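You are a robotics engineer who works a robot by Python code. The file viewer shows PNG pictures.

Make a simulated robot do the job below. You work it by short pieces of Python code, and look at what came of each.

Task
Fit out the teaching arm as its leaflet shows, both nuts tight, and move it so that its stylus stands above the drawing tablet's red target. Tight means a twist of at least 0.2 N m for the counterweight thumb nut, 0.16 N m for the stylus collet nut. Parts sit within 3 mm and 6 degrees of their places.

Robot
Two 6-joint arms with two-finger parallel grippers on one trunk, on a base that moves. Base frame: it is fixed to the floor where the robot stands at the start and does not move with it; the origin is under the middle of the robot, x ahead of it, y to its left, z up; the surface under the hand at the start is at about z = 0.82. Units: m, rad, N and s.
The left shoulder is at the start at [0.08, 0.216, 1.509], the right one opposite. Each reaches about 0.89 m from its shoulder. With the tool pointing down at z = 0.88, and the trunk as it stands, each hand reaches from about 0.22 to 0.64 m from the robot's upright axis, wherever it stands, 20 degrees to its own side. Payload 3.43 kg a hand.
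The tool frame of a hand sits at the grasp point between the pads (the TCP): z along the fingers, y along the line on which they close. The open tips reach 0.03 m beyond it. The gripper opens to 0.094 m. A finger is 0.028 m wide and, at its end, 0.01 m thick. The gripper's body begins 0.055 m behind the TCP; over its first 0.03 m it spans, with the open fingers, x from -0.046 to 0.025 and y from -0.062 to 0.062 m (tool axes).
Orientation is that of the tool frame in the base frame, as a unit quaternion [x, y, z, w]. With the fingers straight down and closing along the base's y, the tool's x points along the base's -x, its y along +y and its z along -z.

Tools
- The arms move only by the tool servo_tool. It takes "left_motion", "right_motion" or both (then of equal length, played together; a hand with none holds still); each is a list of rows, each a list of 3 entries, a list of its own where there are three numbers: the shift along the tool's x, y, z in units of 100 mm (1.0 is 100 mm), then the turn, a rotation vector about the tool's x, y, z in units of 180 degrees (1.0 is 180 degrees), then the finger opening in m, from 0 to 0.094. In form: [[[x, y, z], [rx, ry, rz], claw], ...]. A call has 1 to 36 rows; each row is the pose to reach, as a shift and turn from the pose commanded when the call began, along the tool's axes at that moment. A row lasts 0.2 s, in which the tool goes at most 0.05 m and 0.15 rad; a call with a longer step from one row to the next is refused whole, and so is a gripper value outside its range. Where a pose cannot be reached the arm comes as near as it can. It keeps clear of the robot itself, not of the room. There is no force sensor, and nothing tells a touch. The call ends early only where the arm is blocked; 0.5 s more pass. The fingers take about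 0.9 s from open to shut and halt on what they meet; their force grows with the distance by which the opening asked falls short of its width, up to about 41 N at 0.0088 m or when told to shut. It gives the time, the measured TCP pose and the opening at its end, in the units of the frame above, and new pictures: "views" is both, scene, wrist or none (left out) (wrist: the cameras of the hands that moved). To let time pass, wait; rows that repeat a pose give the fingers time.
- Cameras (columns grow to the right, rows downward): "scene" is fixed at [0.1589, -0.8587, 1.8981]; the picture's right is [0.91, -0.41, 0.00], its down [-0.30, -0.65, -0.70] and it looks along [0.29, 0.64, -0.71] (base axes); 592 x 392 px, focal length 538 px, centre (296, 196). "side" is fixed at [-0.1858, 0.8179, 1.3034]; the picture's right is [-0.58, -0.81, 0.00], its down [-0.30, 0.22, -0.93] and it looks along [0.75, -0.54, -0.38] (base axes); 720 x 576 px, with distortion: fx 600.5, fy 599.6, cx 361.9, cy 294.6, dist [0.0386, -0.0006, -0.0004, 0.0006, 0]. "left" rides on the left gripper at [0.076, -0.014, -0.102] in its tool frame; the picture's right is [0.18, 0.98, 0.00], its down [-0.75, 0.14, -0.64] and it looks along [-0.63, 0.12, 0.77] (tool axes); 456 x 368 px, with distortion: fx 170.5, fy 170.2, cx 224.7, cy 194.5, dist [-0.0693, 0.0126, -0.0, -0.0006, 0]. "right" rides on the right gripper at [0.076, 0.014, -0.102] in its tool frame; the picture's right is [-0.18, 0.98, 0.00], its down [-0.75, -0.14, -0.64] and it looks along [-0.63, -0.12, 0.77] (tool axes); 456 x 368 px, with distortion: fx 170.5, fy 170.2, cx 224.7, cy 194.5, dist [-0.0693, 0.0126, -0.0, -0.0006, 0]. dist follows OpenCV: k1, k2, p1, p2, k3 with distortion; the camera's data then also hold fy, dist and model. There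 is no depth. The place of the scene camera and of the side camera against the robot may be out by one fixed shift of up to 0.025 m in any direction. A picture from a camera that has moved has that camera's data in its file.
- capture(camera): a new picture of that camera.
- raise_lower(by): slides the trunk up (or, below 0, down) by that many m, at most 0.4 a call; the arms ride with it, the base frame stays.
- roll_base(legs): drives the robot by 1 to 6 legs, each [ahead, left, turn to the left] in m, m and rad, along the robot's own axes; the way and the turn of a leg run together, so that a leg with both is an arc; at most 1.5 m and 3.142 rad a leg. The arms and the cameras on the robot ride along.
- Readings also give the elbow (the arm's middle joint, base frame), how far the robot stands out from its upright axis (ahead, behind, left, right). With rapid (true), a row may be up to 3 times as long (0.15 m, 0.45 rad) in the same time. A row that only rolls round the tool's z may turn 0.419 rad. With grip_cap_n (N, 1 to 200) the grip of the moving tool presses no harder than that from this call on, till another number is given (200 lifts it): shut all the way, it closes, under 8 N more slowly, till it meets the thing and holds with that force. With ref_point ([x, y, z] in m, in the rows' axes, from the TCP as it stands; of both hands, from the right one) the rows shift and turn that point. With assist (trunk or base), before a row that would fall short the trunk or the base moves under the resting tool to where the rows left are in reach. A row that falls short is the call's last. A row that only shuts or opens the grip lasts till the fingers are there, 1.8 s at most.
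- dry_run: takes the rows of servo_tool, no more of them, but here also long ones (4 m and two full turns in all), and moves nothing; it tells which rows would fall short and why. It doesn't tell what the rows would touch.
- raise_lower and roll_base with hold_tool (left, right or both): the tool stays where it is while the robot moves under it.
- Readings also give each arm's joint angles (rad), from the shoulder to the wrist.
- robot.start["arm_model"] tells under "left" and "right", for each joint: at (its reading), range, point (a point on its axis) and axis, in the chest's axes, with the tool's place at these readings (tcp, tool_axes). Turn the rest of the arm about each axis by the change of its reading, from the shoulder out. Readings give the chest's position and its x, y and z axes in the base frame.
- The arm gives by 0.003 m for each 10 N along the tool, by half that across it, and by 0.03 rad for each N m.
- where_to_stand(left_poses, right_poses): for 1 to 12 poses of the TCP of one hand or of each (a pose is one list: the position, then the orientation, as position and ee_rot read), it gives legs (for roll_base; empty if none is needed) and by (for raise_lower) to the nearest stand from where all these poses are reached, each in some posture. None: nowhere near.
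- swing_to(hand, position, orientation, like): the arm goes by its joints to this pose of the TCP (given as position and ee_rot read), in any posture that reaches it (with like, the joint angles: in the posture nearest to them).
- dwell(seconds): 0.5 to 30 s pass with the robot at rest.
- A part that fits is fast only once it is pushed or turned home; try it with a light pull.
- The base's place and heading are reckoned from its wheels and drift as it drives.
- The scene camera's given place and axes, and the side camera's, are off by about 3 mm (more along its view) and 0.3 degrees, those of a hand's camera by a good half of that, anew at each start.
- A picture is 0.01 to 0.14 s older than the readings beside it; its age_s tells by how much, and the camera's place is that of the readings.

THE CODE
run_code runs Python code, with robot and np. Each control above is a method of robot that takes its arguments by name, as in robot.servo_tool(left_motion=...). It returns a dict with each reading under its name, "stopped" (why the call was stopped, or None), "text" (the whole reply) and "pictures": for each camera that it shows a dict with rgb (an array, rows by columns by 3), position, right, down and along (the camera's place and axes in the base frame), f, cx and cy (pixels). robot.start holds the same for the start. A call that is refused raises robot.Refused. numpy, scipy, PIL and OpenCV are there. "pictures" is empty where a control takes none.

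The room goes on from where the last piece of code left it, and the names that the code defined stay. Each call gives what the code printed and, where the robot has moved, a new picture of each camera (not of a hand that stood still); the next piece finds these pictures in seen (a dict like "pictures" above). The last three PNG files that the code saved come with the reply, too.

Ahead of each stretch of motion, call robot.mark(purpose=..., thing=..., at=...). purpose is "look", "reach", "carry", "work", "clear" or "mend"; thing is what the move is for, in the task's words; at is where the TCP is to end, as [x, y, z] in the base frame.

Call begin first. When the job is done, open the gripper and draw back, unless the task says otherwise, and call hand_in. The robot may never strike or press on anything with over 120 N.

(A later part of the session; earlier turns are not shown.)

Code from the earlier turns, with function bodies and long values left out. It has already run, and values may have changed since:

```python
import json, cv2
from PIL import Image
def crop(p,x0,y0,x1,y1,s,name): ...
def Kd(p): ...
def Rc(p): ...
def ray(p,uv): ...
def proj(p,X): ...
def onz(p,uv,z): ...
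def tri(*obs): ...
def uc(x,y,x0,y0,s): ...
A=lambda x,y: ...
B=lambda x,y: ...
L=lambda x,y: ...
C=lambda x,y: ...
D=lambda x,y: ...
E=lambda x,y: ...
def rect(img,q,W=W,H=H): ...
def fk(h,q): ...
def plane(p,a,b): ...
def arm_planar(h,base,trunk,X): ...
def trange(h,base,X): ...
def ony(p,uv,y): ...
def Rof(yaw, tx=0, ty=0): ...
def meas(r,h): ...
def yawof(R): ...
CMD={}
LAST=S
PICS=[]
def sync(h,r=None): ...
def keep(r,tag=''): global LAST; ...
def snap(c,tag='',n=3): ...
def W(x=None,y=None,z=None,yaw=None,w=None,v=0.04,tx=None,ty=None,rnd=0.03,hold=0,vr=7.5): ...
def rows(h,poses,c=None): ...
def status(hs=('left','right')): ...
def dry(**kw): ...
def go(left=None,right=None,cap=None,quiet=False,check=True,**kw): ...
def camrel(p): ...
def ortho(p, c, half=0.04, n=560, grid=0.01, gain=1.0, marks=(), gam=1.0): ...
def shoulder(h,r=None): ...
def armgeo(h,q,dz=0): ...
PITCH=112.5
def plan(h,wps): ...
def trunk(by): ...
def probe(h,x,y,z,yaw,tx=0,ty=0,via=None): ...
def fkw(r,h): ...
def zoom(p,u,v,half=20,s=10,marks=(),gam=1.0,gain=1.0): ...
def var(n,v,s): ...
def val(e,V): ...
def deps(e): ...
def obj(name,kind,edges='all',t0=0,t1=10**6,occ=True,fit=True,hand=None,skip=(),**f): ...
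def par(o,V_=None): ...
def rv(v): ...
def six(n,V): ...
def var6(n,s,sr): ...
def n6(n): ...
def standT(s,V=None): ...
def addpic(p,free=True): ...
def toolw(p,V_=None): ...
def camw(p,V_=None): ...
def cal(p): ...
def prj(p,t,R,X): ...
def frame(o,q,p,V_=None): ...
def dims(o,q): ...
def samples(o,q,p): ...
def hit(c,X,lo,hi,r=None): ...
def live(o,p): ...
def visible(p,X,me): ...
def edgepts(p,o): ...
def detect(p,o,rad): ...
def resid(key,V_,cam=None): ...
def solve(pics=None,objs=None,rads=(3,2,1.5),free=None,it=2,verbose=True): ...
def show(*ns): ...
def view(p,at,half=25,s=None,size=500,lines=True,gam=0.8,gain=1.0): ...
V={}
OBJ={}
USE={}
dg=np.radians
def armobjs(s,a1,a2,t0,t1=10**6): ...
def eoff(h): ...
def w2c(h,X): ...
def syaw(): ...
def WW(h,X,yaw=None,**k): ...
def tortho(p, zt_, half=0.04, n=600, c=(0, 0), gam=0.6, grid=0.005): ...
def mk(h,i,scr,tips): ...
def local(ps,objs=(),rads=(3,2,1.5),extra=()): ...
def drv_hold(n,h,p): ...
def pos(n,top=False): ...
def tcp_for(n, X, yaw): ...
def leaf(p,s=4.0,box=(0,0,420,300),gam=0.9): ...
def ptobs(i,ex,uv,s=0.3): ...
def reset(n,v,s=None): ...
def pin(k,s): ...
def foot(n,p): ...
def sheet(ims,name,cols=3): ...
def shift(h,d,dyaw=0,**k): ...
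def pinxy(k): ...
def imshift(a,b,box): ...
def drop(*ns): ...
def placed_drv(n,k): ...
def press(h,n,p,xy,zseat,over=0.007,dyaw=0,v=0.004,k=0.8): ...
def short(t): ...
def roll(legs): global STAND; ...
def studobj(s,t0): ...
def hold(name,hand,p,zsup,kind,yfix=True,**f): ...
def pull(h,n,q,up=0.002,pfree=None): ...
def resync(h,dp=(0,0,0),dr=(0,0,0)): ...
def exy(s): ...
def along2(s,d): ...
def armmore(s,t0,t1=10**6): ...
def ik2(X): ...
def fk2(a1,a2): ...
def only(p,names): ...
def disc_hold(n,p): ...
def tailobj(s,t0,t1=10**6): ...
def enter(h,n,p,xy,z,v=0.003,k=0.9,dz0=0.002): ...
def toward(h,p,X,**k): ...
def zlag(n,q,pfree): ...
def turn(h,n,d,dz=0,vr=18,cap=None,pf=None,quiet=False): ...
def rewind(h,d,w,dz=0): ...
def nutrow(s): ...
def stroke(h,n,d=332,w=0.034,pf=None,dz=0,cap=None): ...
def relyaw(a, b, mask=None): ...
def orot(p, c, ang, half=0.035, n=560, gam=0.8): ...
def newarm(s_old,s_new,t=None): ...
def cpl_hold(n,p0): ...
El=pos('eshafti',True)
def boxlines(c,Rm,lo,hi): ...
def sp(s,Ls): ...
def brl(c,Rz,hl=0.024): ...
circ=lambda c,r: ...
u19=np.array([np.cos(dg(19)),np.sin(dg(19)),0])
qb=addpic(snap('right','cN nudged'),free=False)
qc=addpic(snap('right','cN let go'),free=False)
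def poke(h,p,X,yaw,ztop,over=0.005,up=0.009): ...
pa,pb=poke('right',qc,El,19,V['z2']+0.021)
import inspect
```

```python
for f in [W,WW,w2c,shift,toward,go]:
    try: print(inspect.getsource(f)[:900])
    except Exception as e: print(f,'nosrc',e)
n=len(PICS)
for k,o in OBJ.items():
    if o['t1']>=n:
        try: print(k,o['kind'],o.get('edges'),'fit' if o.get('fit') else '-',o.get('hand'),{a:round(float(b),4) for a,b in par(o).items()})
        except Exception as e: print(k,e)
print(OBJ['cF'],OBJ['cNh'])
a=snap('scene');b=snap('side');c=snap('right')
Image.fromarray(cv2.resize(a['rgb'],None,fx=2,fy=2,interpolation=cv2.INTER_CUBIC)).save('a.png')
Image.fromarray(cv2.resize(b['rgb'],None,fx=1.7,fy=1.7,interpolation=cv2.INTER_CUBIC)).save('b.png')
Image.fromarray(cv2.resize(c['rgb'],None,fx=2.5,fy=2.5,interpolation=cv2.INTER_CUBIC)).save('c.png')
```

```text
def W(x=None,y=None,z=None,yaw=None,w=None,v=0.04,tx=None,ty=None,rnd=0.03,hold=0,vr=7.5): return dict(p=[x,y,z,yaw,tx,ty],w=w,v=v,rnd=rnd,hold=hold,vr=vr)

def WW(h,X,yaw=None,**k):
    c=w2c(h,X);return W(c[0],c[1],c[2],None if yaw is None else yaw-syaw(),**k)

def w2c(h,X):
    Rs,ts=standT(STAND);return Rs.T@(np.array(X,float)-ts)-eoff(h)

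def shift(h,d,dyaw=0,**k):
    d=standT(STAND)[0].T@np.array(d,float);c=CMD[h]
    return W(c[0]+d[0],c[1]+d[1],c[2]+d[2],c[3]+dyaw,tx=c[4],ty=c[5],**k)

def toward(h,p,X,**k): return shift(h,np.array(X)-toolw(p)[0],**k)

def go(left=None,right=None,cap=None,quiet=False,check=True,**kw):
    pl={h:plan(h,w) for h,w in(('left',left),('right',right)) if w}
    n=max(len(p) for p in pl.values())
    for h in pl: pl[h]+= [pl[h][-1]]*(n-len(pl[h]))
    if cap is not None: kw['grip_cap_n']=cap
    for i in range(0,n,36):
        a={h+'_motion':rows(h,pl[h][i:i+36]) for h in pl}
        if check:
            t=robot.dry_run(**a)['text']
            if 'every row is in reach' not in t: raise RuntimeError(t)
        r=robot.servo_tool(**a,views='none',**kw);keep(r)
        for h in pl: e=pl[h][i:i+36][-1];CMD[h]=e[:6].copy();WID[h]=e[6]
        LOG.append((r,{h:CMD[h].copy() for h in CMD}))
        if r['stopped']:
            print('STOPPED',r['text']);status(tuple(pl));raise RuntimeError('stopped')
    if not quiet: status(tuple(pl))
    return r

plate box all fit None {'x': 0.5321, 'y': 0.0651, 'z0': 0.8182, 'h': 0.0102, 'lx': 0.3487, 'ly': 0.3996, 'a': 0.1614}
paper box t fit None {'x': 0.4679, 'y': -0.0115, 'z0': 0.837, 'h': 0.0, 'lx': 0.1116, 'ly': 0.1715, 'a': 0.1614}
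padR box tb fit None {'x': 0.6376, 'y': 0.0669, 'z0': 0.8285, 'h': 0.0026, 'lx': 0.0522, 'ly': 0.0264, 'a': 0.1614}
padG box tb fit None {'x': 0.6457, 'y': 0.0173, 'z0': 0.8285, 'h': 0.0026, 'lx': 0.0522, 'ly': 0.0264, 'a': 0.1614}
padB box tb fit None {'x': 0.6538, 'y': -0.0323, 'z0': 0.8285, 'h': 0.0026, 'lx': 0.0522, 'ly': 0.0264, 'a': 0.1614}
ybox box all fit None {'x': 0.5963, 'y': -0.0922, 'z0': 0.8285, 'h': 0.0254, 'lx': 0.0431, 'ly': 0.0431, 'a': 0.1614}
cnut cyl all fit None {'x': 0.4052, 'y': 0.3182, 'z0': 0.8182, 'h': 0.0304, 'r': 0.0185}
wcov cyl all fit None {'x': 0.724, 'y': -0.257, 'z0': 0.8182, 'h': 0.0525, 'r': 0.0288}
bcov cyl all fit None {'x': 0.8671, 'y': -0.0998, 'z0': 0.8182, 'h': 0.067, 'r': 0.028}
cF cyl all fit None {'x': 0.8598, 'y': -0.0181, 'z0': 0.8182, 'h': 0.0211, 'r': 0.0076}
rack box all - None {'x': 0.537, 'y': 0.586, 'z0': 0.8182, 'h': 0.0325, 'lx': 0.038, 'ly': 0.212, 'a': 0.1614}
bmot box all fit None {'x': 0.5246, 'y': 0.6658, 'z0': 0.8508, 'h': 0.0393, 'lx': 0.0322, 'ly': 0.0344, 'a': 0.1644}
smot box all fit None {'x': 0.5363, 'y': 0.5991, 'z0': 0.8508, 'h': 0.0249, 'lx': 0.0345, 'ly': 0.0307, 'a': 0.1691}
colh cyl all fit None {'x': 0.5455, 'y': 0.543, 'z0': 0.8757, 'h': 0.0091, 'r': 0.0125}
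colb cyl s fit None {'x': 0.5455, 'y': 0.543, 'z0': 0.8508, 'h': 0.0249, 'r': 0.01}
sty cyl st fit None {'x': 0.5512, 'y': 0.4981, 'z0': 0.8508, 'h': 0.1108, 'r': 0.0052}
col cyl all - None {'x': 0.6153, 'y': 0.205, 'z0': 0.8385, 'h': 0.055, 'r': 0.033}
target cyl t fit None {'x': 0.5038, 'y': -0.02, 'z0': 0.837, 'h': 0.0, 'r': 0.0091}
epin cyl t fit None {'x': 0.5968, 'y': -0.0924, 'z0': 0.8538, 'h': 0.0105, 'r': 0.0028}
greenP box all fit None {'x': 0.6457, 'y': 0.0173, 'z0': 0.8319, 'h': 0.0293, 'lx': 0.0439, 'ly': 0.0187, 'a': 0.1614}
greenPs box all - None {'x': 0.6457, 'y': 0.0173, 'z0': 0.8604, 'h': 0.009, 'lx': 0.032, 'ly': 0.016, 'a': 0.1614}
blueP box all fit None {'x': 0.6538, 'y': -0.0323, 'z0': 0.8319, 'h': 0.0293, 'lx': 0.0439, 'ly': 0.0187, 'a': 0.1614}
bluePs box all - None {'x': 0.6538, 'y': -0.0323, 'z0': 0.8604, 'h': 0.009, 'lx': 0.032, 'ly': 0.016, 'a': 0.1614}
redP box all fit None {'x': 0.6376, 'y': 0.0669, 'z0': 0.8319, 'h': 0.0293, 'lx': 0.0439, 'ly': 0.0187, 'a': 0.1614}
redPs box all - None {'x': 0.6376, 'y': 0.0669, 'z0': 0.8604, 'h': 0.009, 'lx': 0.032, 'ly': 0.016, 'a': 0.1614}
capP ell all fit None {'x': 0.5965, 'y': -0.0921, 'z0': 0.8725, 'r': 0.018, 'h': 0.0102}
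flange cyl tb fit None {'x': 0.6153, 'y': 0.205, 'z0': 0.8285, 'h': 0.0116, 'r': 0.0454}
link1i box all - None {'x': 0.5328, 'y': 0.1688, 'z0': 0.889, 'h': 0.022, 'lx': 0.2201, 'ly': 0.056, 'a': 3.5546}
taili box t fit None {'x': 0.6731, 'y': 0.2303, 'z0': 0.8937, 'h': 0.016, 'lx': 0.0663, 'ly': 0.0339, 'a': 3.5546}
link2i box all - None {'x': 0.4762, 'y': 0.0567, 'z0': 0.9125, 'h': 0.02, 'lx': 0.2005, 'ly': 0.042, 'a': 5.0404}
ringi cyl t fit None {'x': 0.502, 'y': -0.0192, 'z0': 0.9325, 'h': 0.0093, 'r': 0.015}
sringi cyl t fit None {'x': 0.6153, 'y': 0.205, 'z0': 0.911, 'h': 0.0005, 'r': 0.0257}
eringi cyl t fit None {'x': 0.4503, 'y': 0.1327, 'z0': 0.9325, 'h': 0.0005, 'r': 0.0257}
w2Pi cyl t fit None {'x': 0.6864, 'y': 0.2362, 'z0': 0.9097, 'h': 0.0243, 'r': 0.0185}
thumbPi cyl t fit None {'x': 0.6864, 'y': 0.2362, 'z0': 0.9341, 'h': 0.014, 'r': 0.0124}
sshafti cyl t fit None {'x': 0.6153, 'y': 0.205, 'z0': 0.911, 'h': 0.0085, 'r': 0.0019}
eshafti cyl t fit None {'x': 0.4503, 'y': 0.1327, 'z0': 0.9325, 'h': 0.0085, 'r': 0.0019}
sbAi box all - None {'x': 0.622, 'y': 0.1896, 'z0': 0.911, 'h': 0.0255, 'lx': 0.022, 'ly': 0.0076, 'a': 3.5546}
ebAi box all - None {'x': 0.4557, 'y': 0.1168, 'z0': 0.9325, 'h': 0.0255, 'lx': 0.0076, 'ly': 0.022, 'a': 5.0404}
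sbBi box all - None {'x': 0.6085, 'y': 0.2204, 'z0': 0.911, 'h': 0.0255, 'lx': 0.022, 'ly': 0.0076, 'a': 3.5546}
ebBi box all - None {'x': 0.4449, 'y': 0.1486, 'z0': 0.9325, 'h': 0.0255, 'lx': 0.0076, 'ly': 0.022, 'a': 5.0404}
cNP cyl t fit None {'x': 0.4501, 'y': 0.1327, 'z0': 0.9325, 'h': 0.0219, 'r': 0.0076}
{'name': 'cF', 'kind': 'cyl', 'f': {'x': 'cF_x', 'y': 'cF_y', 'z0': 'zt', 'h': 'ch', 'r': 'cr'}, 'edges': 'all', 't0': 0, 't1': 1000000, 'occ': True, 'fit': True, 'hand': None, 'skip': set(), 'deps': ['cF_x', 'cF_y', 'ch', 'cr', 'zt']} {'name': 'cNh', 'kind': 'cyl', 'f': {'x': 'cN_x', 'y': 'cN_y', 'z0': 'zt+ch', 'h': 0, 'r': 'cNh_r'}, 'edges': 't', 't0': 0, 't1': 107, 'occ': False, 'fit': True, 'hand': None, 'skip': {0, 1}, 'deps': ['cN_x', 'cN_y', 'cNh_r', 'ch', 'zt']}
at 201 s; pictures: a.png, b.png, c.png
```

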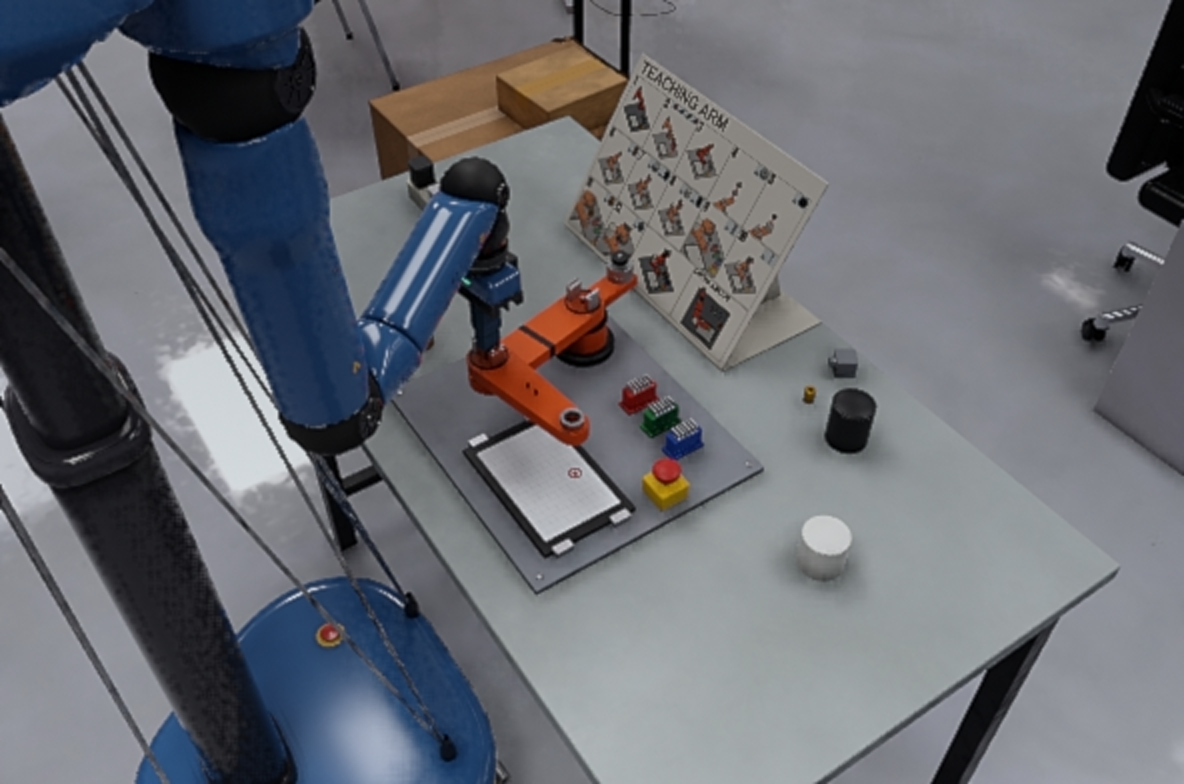

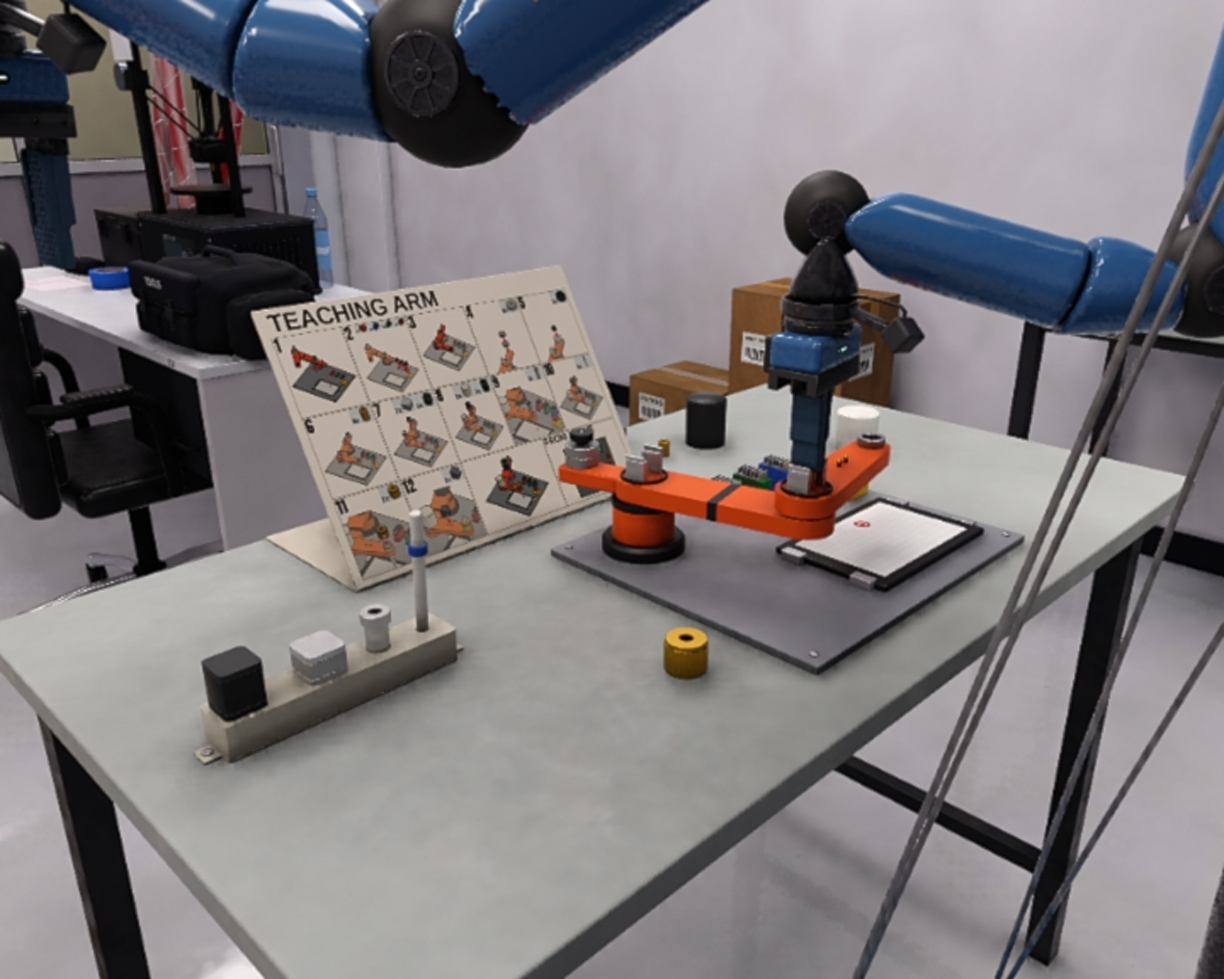

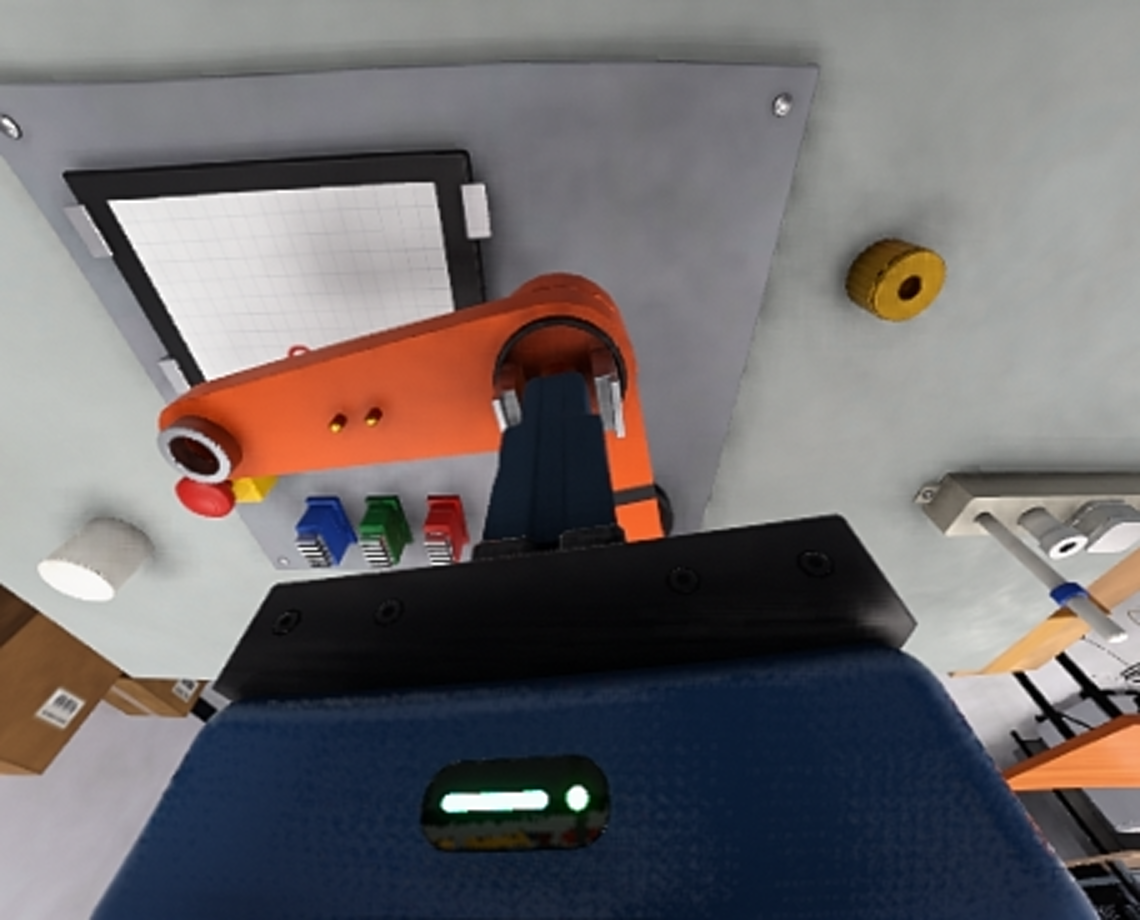

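```python
print(PITCH)
a=PICS[-3];b=PICS[-2];print(a['cam'],b['cam'],list(USE.keys())[-12:],[ (i,USE[i]['cam']) for i in USE if USE[i]['cam'] in('scene','side')])
ca=cal([USE[i] for i in USE if USE[i]['cam']=='scene'][-1]);cb=cal([USE[i] for i in USE if USE[i]['cam']=='side'][-1])
def tri2(ua,ub):
    o1,v1=ray(ca,ua);o2,v2=ray(cb,ub);M=np.c_[v1,-v2];s=np.linalg.lstsq(M,o2-o1,rcond=None)[0];P=o1+v1*s[0];Q=o2+v2*s[1];return ((P+Q)/2).round(4),round(np.linalg.norm(P-Q),4)
print('TR',tri2((828/2,183/2),(562/1.7,266/1.7)))
print('TL',tri2((642/2,54/2),(251/1.7,312/1.7)))
for z in (1.16,1.19,1.22): print(z,probe('right',0.86,-0.018,z,60),armgeo('right',np.array([0.86,-0.018,z,60,0,0,0])))
print(probe('right',0.86,-0.018,1.141,60))
```

```text
112.5
(*obs)
scene side [104, 105, 106, 107, 108, 109, 111, 114, 115, 116, 118, 119] [(0, 'scene'), (1, 'side'), (51, 'side'), (54, 'side'), (106, 'side')]
TR (array([0.9243, 0.1031, 1.0823]), np.float64(0.0025))
TL (array([0.8586, 0.5188, 1.0814]), np.float64(0.0013))
1.16 ok {'pitch': np.float64(97.01708110698124), 'd': np.float64(0.6691240928834757), 'r': np.float64(0.6534697805642736), 'rad': array([0.9938, 0.1113, 0.    ]), 'elbow': array([ 0.5423, -0.0536,  1.3627]), 'az': np.float64(6.390699083916481)}
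1.19 all short: row 1 (row 1: joint 5 at its end (1 is at the shoulder); short by 0.255 m and 0.367 rad; another posture of the arm reaches the last pose; with assist the robot looks for a place from which the rows are in reach) {'pitch': np.float64(101.84902267654195), 'd': np.float64(0.6633201782526552), 'r': np.float64(0.6534697805642736), 'rad': array([0.9938, 0.1113, 0.    ]), 'elbow': array([ 0.5436, -0.0534,  1.3658]), 'az': np.float64(6.390699083916481)}
1.22 all short: row 1 (row 1: joint 5 at its end (1 is at the shoulder); short by 0.325 m and 0.471 rad; another posture of the arm reaches the last pose; with assist the robot looks for a place from which the rows are in reach) {'pitch': np.float64(105.9888242741803), 'd': np.float64(0.6588325022926041), 'r': np.float64(0.6534697805642736), 'rad': array([0.9938, 0.1113, 0.    ]), 'elbow': array([ 0.5465, -0.0531,  1.3728]), 'az': np.float64(6.390699083916481)}
ok
at 201 s; pictures: scene, side
```

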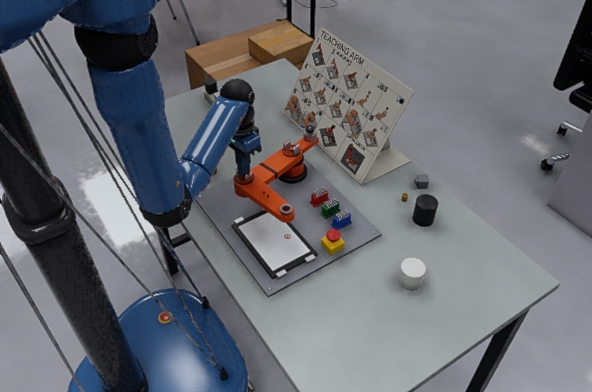

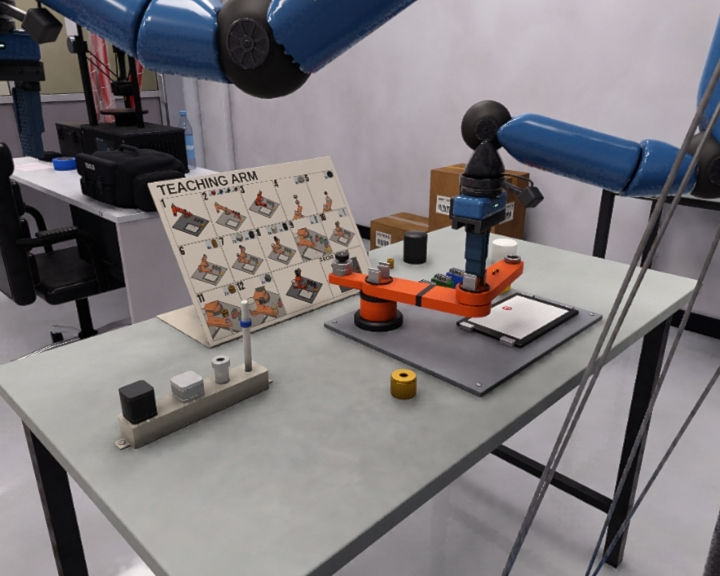

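```python
obj('cFh','cyl',edges='t',occ=False,x='cF_x',y='cF_y',z0='zt+ch',h=0,r='cNh_r',skip=(0,1))
robot.mark(purpose='reach',thing='second brass coupling',at=[0.86,-0.018,0.865])
c=CMD['right']
w=[W(c[0],c[1],1.012,v=0.015,rnd=0.008),W(0.50,0.11,1.04,30,w=0.01,v=0.03),W(0.68,0.02,1.075,70,w=0.04),WW('right',[0.8598,-0.0181,1.195],114,w=0.04)]
dry(right=w)
go(right=w)
trunk(-0.28)
p=addpic(snap('right','cF hover'));local([p]);print(toolw(p)[0])
sheet([view(p,pos('cF'),half=110,size=700),cv2.resize(p['rgb'],(868,700),interpolation=cv2.INTER_CUBIC)[:,84:784]],'a.png',2)
```

```text
right 17 rows: every row is in reach
right at [ 0.8612 -0.0165  1.1948] yaw,tilt [114.08  -0.2    0.54] err mm/deg [ 0.63  0.2   0.55  0.06 -0.2   0.54] w 0.0397 q [0.047, 1.068, 0.0, 0.723, -0.002, -1.799, -1.88]
t 205.0 trunk [-0.84, 0.0] chest [0.1006, 0.111, 1.5086] stopped None
left at [0.6    0.7492 0.9307] yaw,tilt [20.06  3.07 -3.53] err mm/deg [ 0.   -0.8   0.7   0.06 -0.12 -0.01] w 0.0591 q [0.576, 0.862, 0.0, 1.182, 0.002, -1.963, -0.386]
right at [ 0.8618 -0.0181  0.9145] yaw,tilt [113.92  -0.07   0.32] err mm/deg [ 1.23 -1.4   0.25 -0.1  -0.07  0.32] w 0.0397 q [0.047, 1.063, 0.0, 0.73, -0.002, -1.796, -1.876]
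t 208.8 trunk [-0.56, 0.28] chest [0.0997, 0.1094, 1.2309] stopped None
fit: 9 blocks, median |r| 0.33 px
[ 0.8607 -0.0191  0.9137]
at 209 s; pictures: scene, right, left, side, a.png
```

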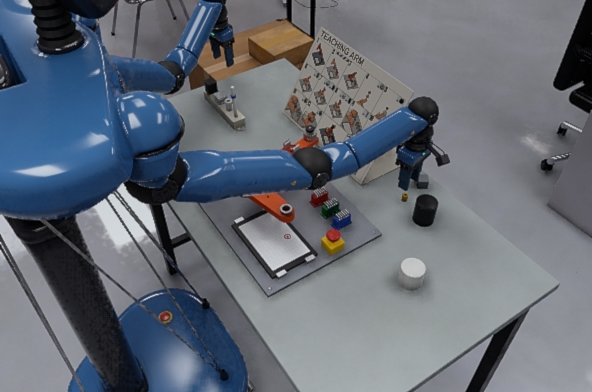

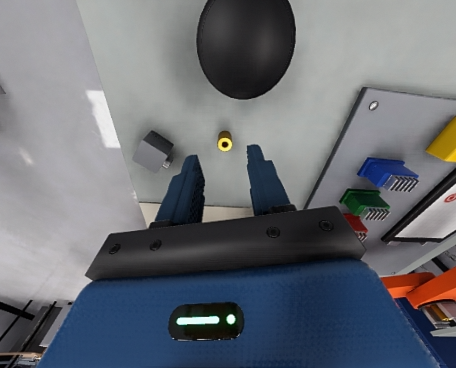

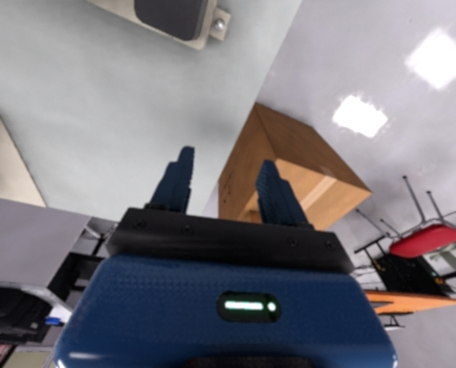

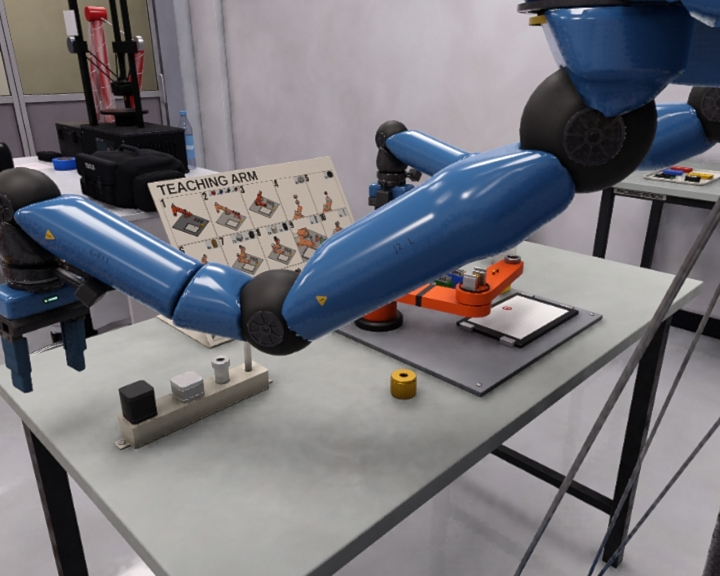

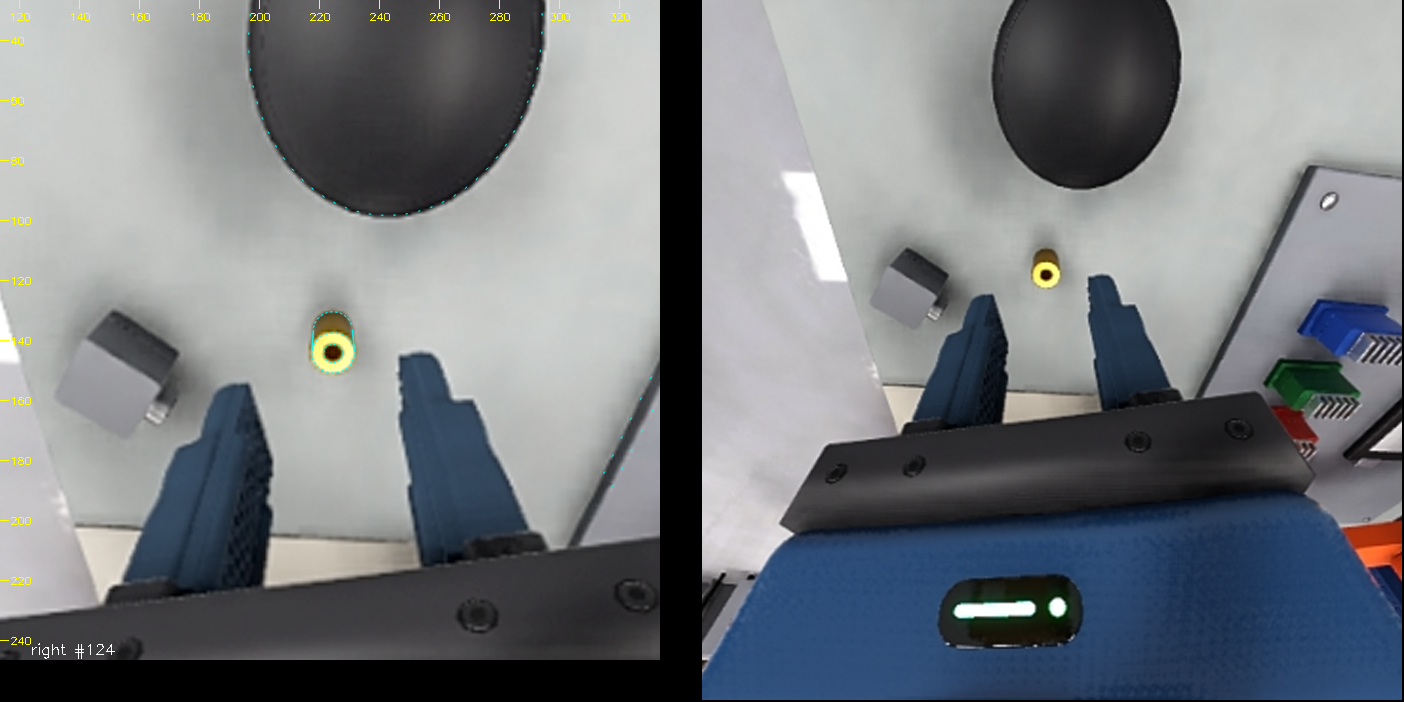

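```python
pF=p
sc_=snap('scene');pl_=snap('left')
sheet([ortho(cal(p),[0.935,0.012,0.8182],0.04),ortho(cal(p),[0.935,0.012,0.845],0.04),zoom(sc_,422,182,16,17)],'a.png',3)
Image.fromarray(zoom(p,153,151,28,16,gam=0.7)).save('b.png')
```

```text
at 209 s; pictures: a.png, b.png
```

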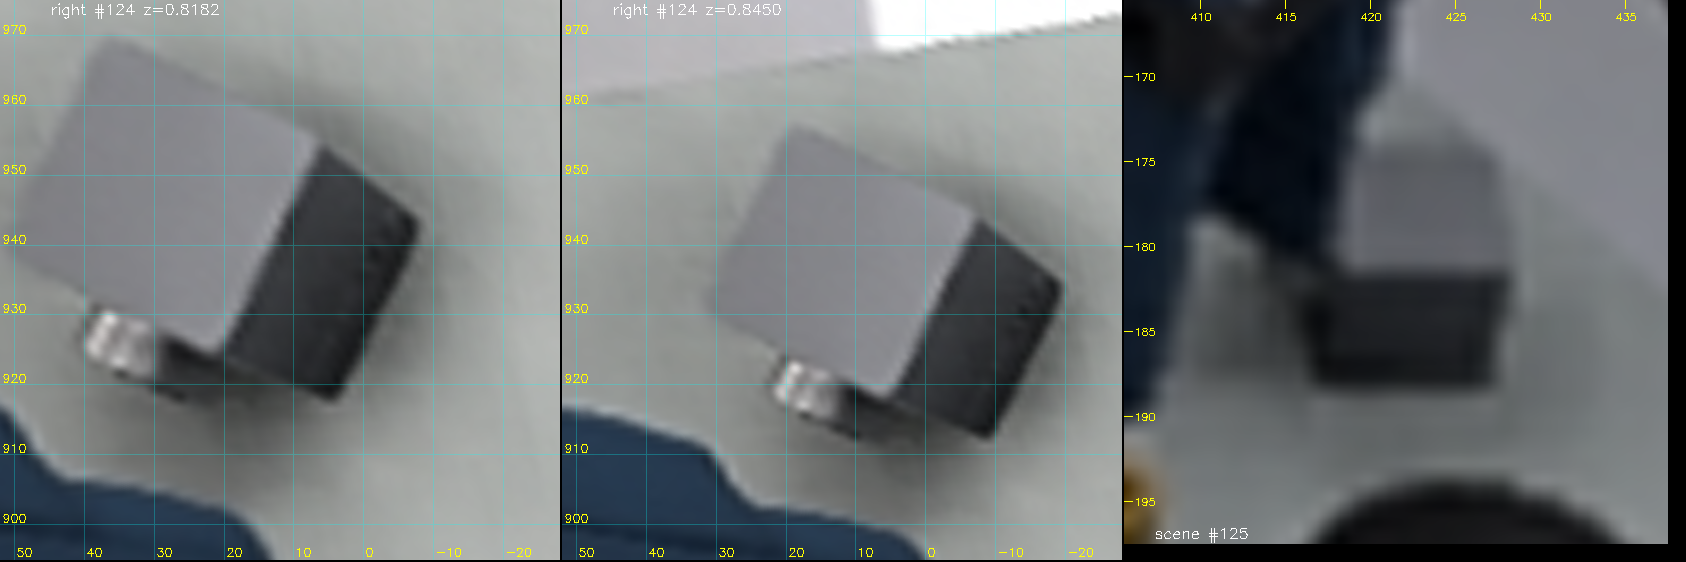

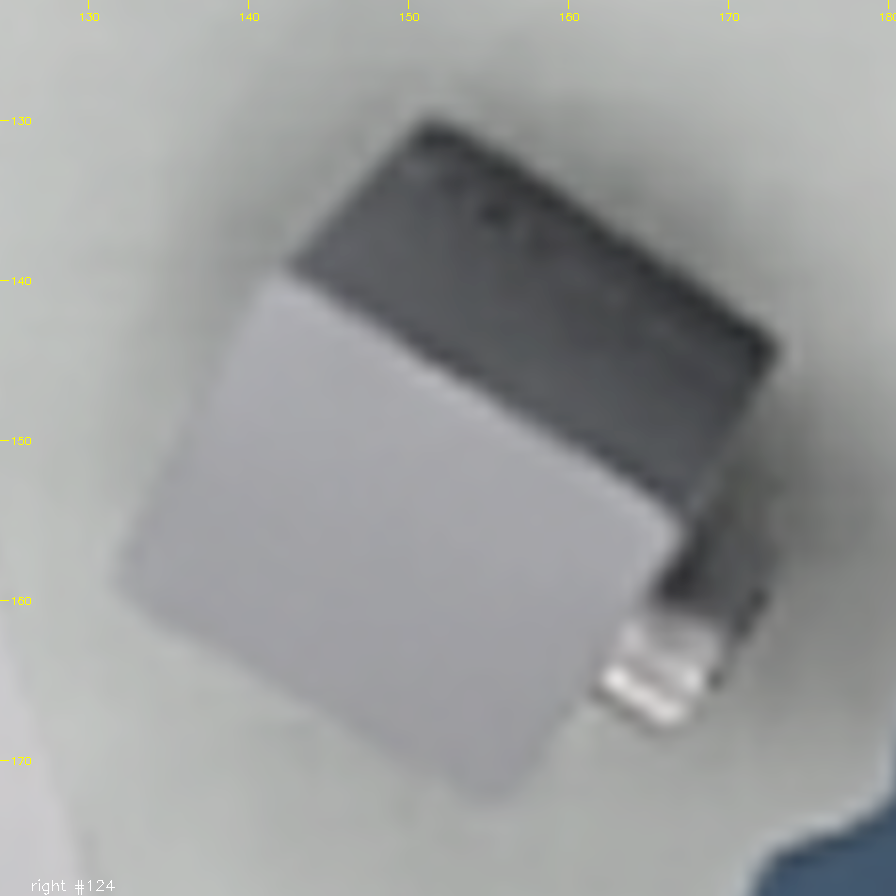

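```python
obj('cam','box',x=(0.937,0.004),y=(0.0115,0.004),z0='zt',h=(0.028,0.004),lx=(0.03,0.002),ly=(0.03,0.002),a=(dg(155),0.06),t0=p['id'])
s2=addpic(sc_);only(s2,['cam','bcov','wcov','cF','plate','ybox'])
local([p,s2],['cam','cF','bcov','wcov']);show('cam','cF','bcov','wcov');print(toolw(p)[0],yawof(toolw(p)[1]))
X=pos('cF',True)+[0,0,0.026];print(X)
go(right=[toward('right',p,X+[0,0,0.012],v=0.015,w=0.03,rnd=0.004),toward('right',p,X,v=0.008)])
q=addpic(snap('right','cF at'));local([p,q],['cam','cF','bcov']);show('cF','cam');print(toolw(q)[0],yawof(toolw(q)[1]),(pos('cF',True)+[0,0,0.026]-toolw(q)[0])*1000)
sheet([view(q,pos('cF',True),half=30,size=600),view(q,pos('cam'),half=40,size=600),zoom(PICS[107],*prj(q,*camw(q),pos('cF',True)[None])[0],30,10)],'a.png',3)
```

```text
fit: 41 blocks, median |r| 0.19 px
cam x=937.0(0.4) y=11.2(0.5) z0=818.2(0.4) h=29.2(0.6) lx=29.0(0.4) ly=29.9(0.6) a=153.6(1.1) views [124, 125]
cF x=859.9(0.1) y=-18.1(0.1) z0=818.2(0.4) h=21.1(0.2) r=7.6(0.1) views [9, 0, 1, 24, 25, 26, 124, 125]
bcov x=867.2(0.1) y=-99.7(0.1) z0=818.2(0.4) h=67.3(0.2) r=28.3(0.1) views [51, 54, 77, 105, 106, 107, 124, 125]
wcov x=724.1(0.1) y=-257.0(0.1) z0=818.2(0.4) h=52.6(0.1) r=28.9(0.1) views [39, 40, 42, 105, 107, 118, 119, 125]
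[ 0.8608 -0.019   0.9139] [113.9609  -0.025    0.309 ]
[ 0.8599 -0.0181  0.8653]
right at [ 0.8608 -0.0168  0.8646] yaw,tilt [114.08  -0.16   0.38] err mm/deg [ 1.17 -0.95 -1.02  0.06 -0.16  0.38] w 0.0299 q [0.045, 1.051, 0.0, 0.599, -0.002, -1.655, -1.874]
t 210.0 trunk [-0.56, 0.28] chest [0.1001, 0.1096, 1.2309] stopped None
fit: 35 blocks, median |r| 0.18 px
cF x=860.0(0.1) y=-18.1(0.1) z0=818.2(0.4) h=21.1(0.2) r=7.6(0.1) views [0, 1, 24, 25, 26, 125, 124, 127]
cam x=936.9(0.3) y=11.2(0.3) z0=818.2(0.4) h=29.3(0.4) lx=29.1(0.2) ly=29.8(0.4) a=153.5(0.7) views [125, 124, 127]
[ 0.8603 -0.0176  0.864 ] [113.9535  -0.1082   0.3503] [-0.3866 -0.4942  1.2748]
at 210 s; pictures: scene, right, side, a.png
```

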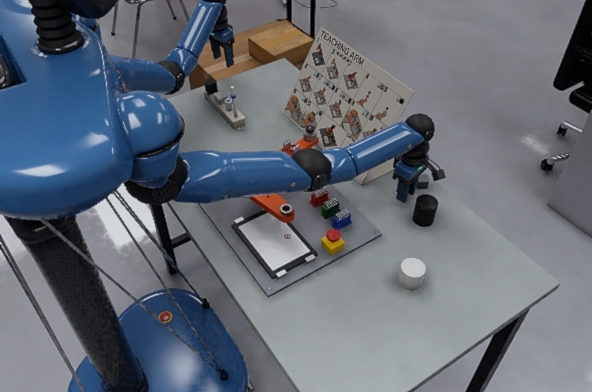

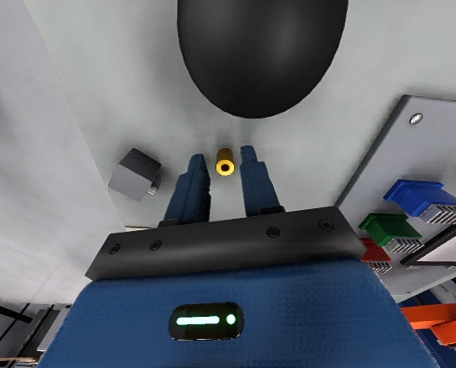

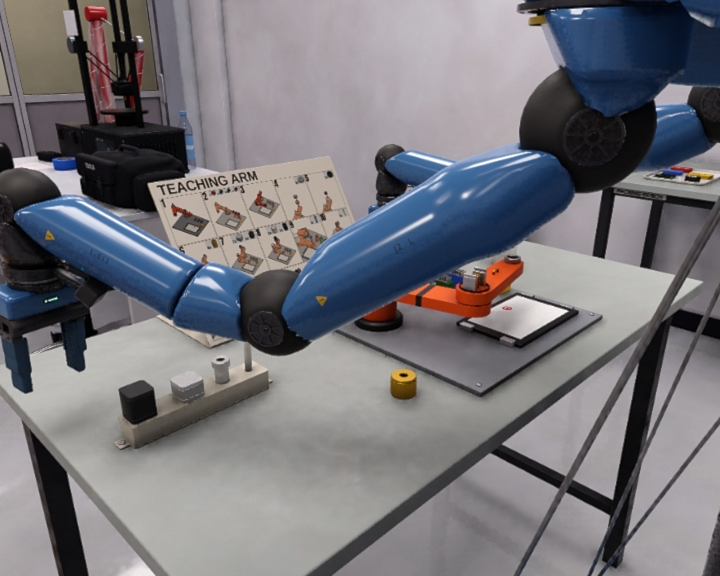

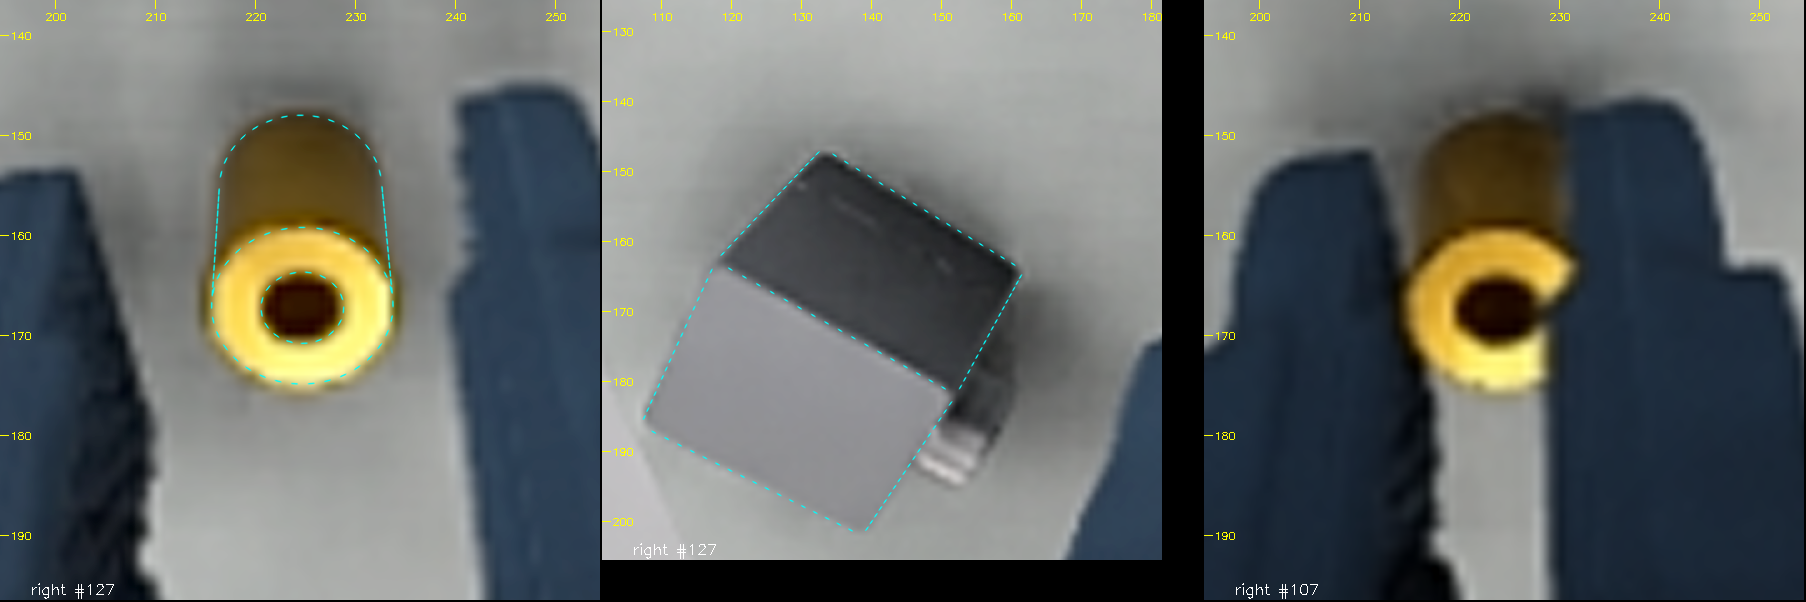

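```python
show('cNH','cN');print(toolw(USE[107])[0])
go(right=[shift('right',[-0.0002,-0.0003,0.0014],w=0.022,rnd=0),shift('right',[-0.0002,-0.0003,0.0014],w=0)])
p0=addpic(snap('right','cF grip'));cpl_hold('cF',p0);print(toolw(p0)[0],LAST['right_width'],relyaw(q,p0))
sheet([view(p0,pos('cF',True),half=30,size=600),view(USE[107],pos('cN',True),half=30,size=600)],'a.png',2)
```

```text
cNH z0=-46.9(0.6) r=7.6(0.1) h=21.1(0.2) x=0.5(0.3) y=-0.5(0.1) views [107, 108, 109, 111, 114, 115]
cN x=504.6(0.3) y=-271.4(0.3) z0=818.2(0.4) h=21.1(0.2) r=7.6(0.1) views [38, 79, 84, 88, 91, 94, 95, 105]
[ 0.5052 -0.2717  0.8651]
right at [ 0.8597 -0.0168  0.8667] yaw,tilt [113.92  -0.23   0.28] err mm/deg [ 0.27 -0.65 -0.32 -0.1  -0.23  0.28] w 0.0148 q [0.045, 1.045, 0.0, 0.614, -0.002, -1.665, -1.874]
t 210.9 trunk [-0.56, 0.28] chest [0.1001, 0.1096, 1.2309] stopped None
fit: 7 blocks, median |r| 0.15 px
cFH z0=-47.8(0.2) r=7.6(0.1) h=21.1(0.2) x=-0.2(0.2) y=-0.4(0.1) views [128]
[ 0.86   -0.0178  0.866 ] 0.0148 [ 0.65  0.53  1.11 -0.53  0.35  0.17]
at 211 s; pictures: scene, right, side, a.png
```

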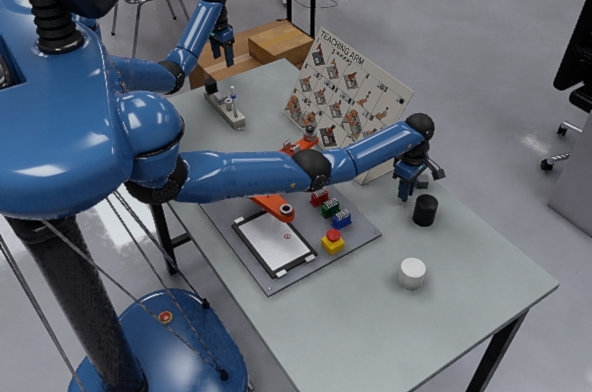

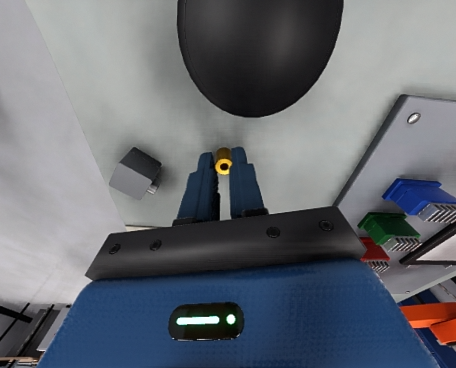

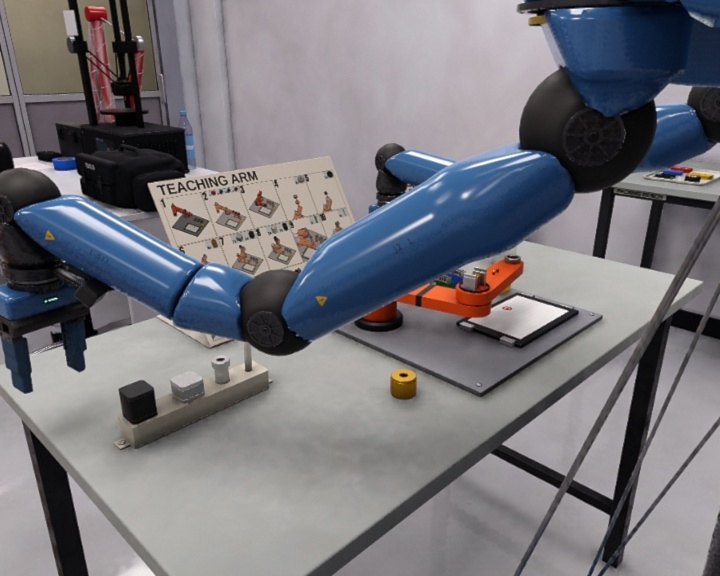

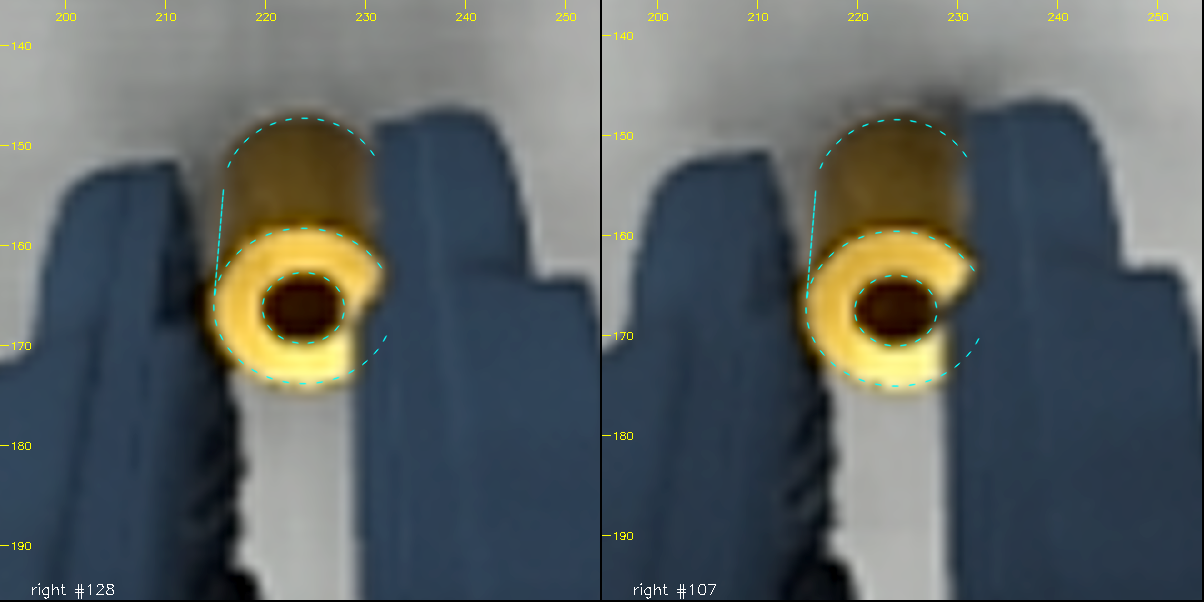

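```python
Sh=np.array([V['sx'],V['sy'],V['z1']]);yS=np.degrees(V['a1i'])-90
robot.mark(purpose='carry',thing='second brass coupling to the shoulder shaft',at=[0.615,0.205,0.967])
trunk(0.28)
X=tcp_for('cFH',Sh+[0,0,0.034],yS);print(X,yS)
go(right=[WW('right',X+[0.03,-0.03,0.028],yS,v=0.04,rnd=0.02),WW('right',X,yS,v=0.015)])
p=addpic(snap('right','cF above shoulder'));local([p]);f,a=foot('cFH',p);print(f,(Sh-f)*1000,yawof(toolw(p)[1]),LAST['right_width'])
sheet([view(p,Sh,half=45,size=700),view(p,Sh,half=170,size=700)],'a.png',2)
```

```text
left at [0.5997 0.7501 1.2079] yaw,tilt [20.06  3.07 -3.53] err mm/deg [-0.3   0.1  -2.1   0.06 -0.12 -0.01] w 0.0591 q [0.578, 0.864, 0.0, 1.185, 0.003, -1.967, -0.386]
right at [ 0.8593 -0.0159  1.1462] yaw,tilt [113.99  -0.16   0.38] err mm/deg [-0.13  0.25 -0.82 -0.04 -0.16  0.38] w 0.0146 q [0.047, 1.045, 0.0, 0.623, -0.002, -1.672, -1.876]
t 215.1 trunk [-0.84, 0.0] chest [0.0993, 0.1112, 1.5075] stopped None
[0.6148 0.2051 0.9928] 113.6661061704539
right at [0.613  0.2077 0.9933] yaw,tilt [113.41   0.16   0.03] err mm/deg [-2.04  1.21  0.73 -0.28  0.16  0.03] w 0.0146 q [-0.475, 0.414, 0.0, 1.299, 0.002, -1.71, -1.344]
t 218.0 trunk [-0.84, 0.0] chest [0.0985, 0.1093, 1.5078] stopped None
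fit: 13 blocks, median |r| 0.21 px
[0.6146 0.2061 0.9456] [  0.6368  -1.0662 -34.5296] [113.5692   0.1822   0.0216] 0.0146
at 218 s; pictures: scene, right, left, side, a.png
```

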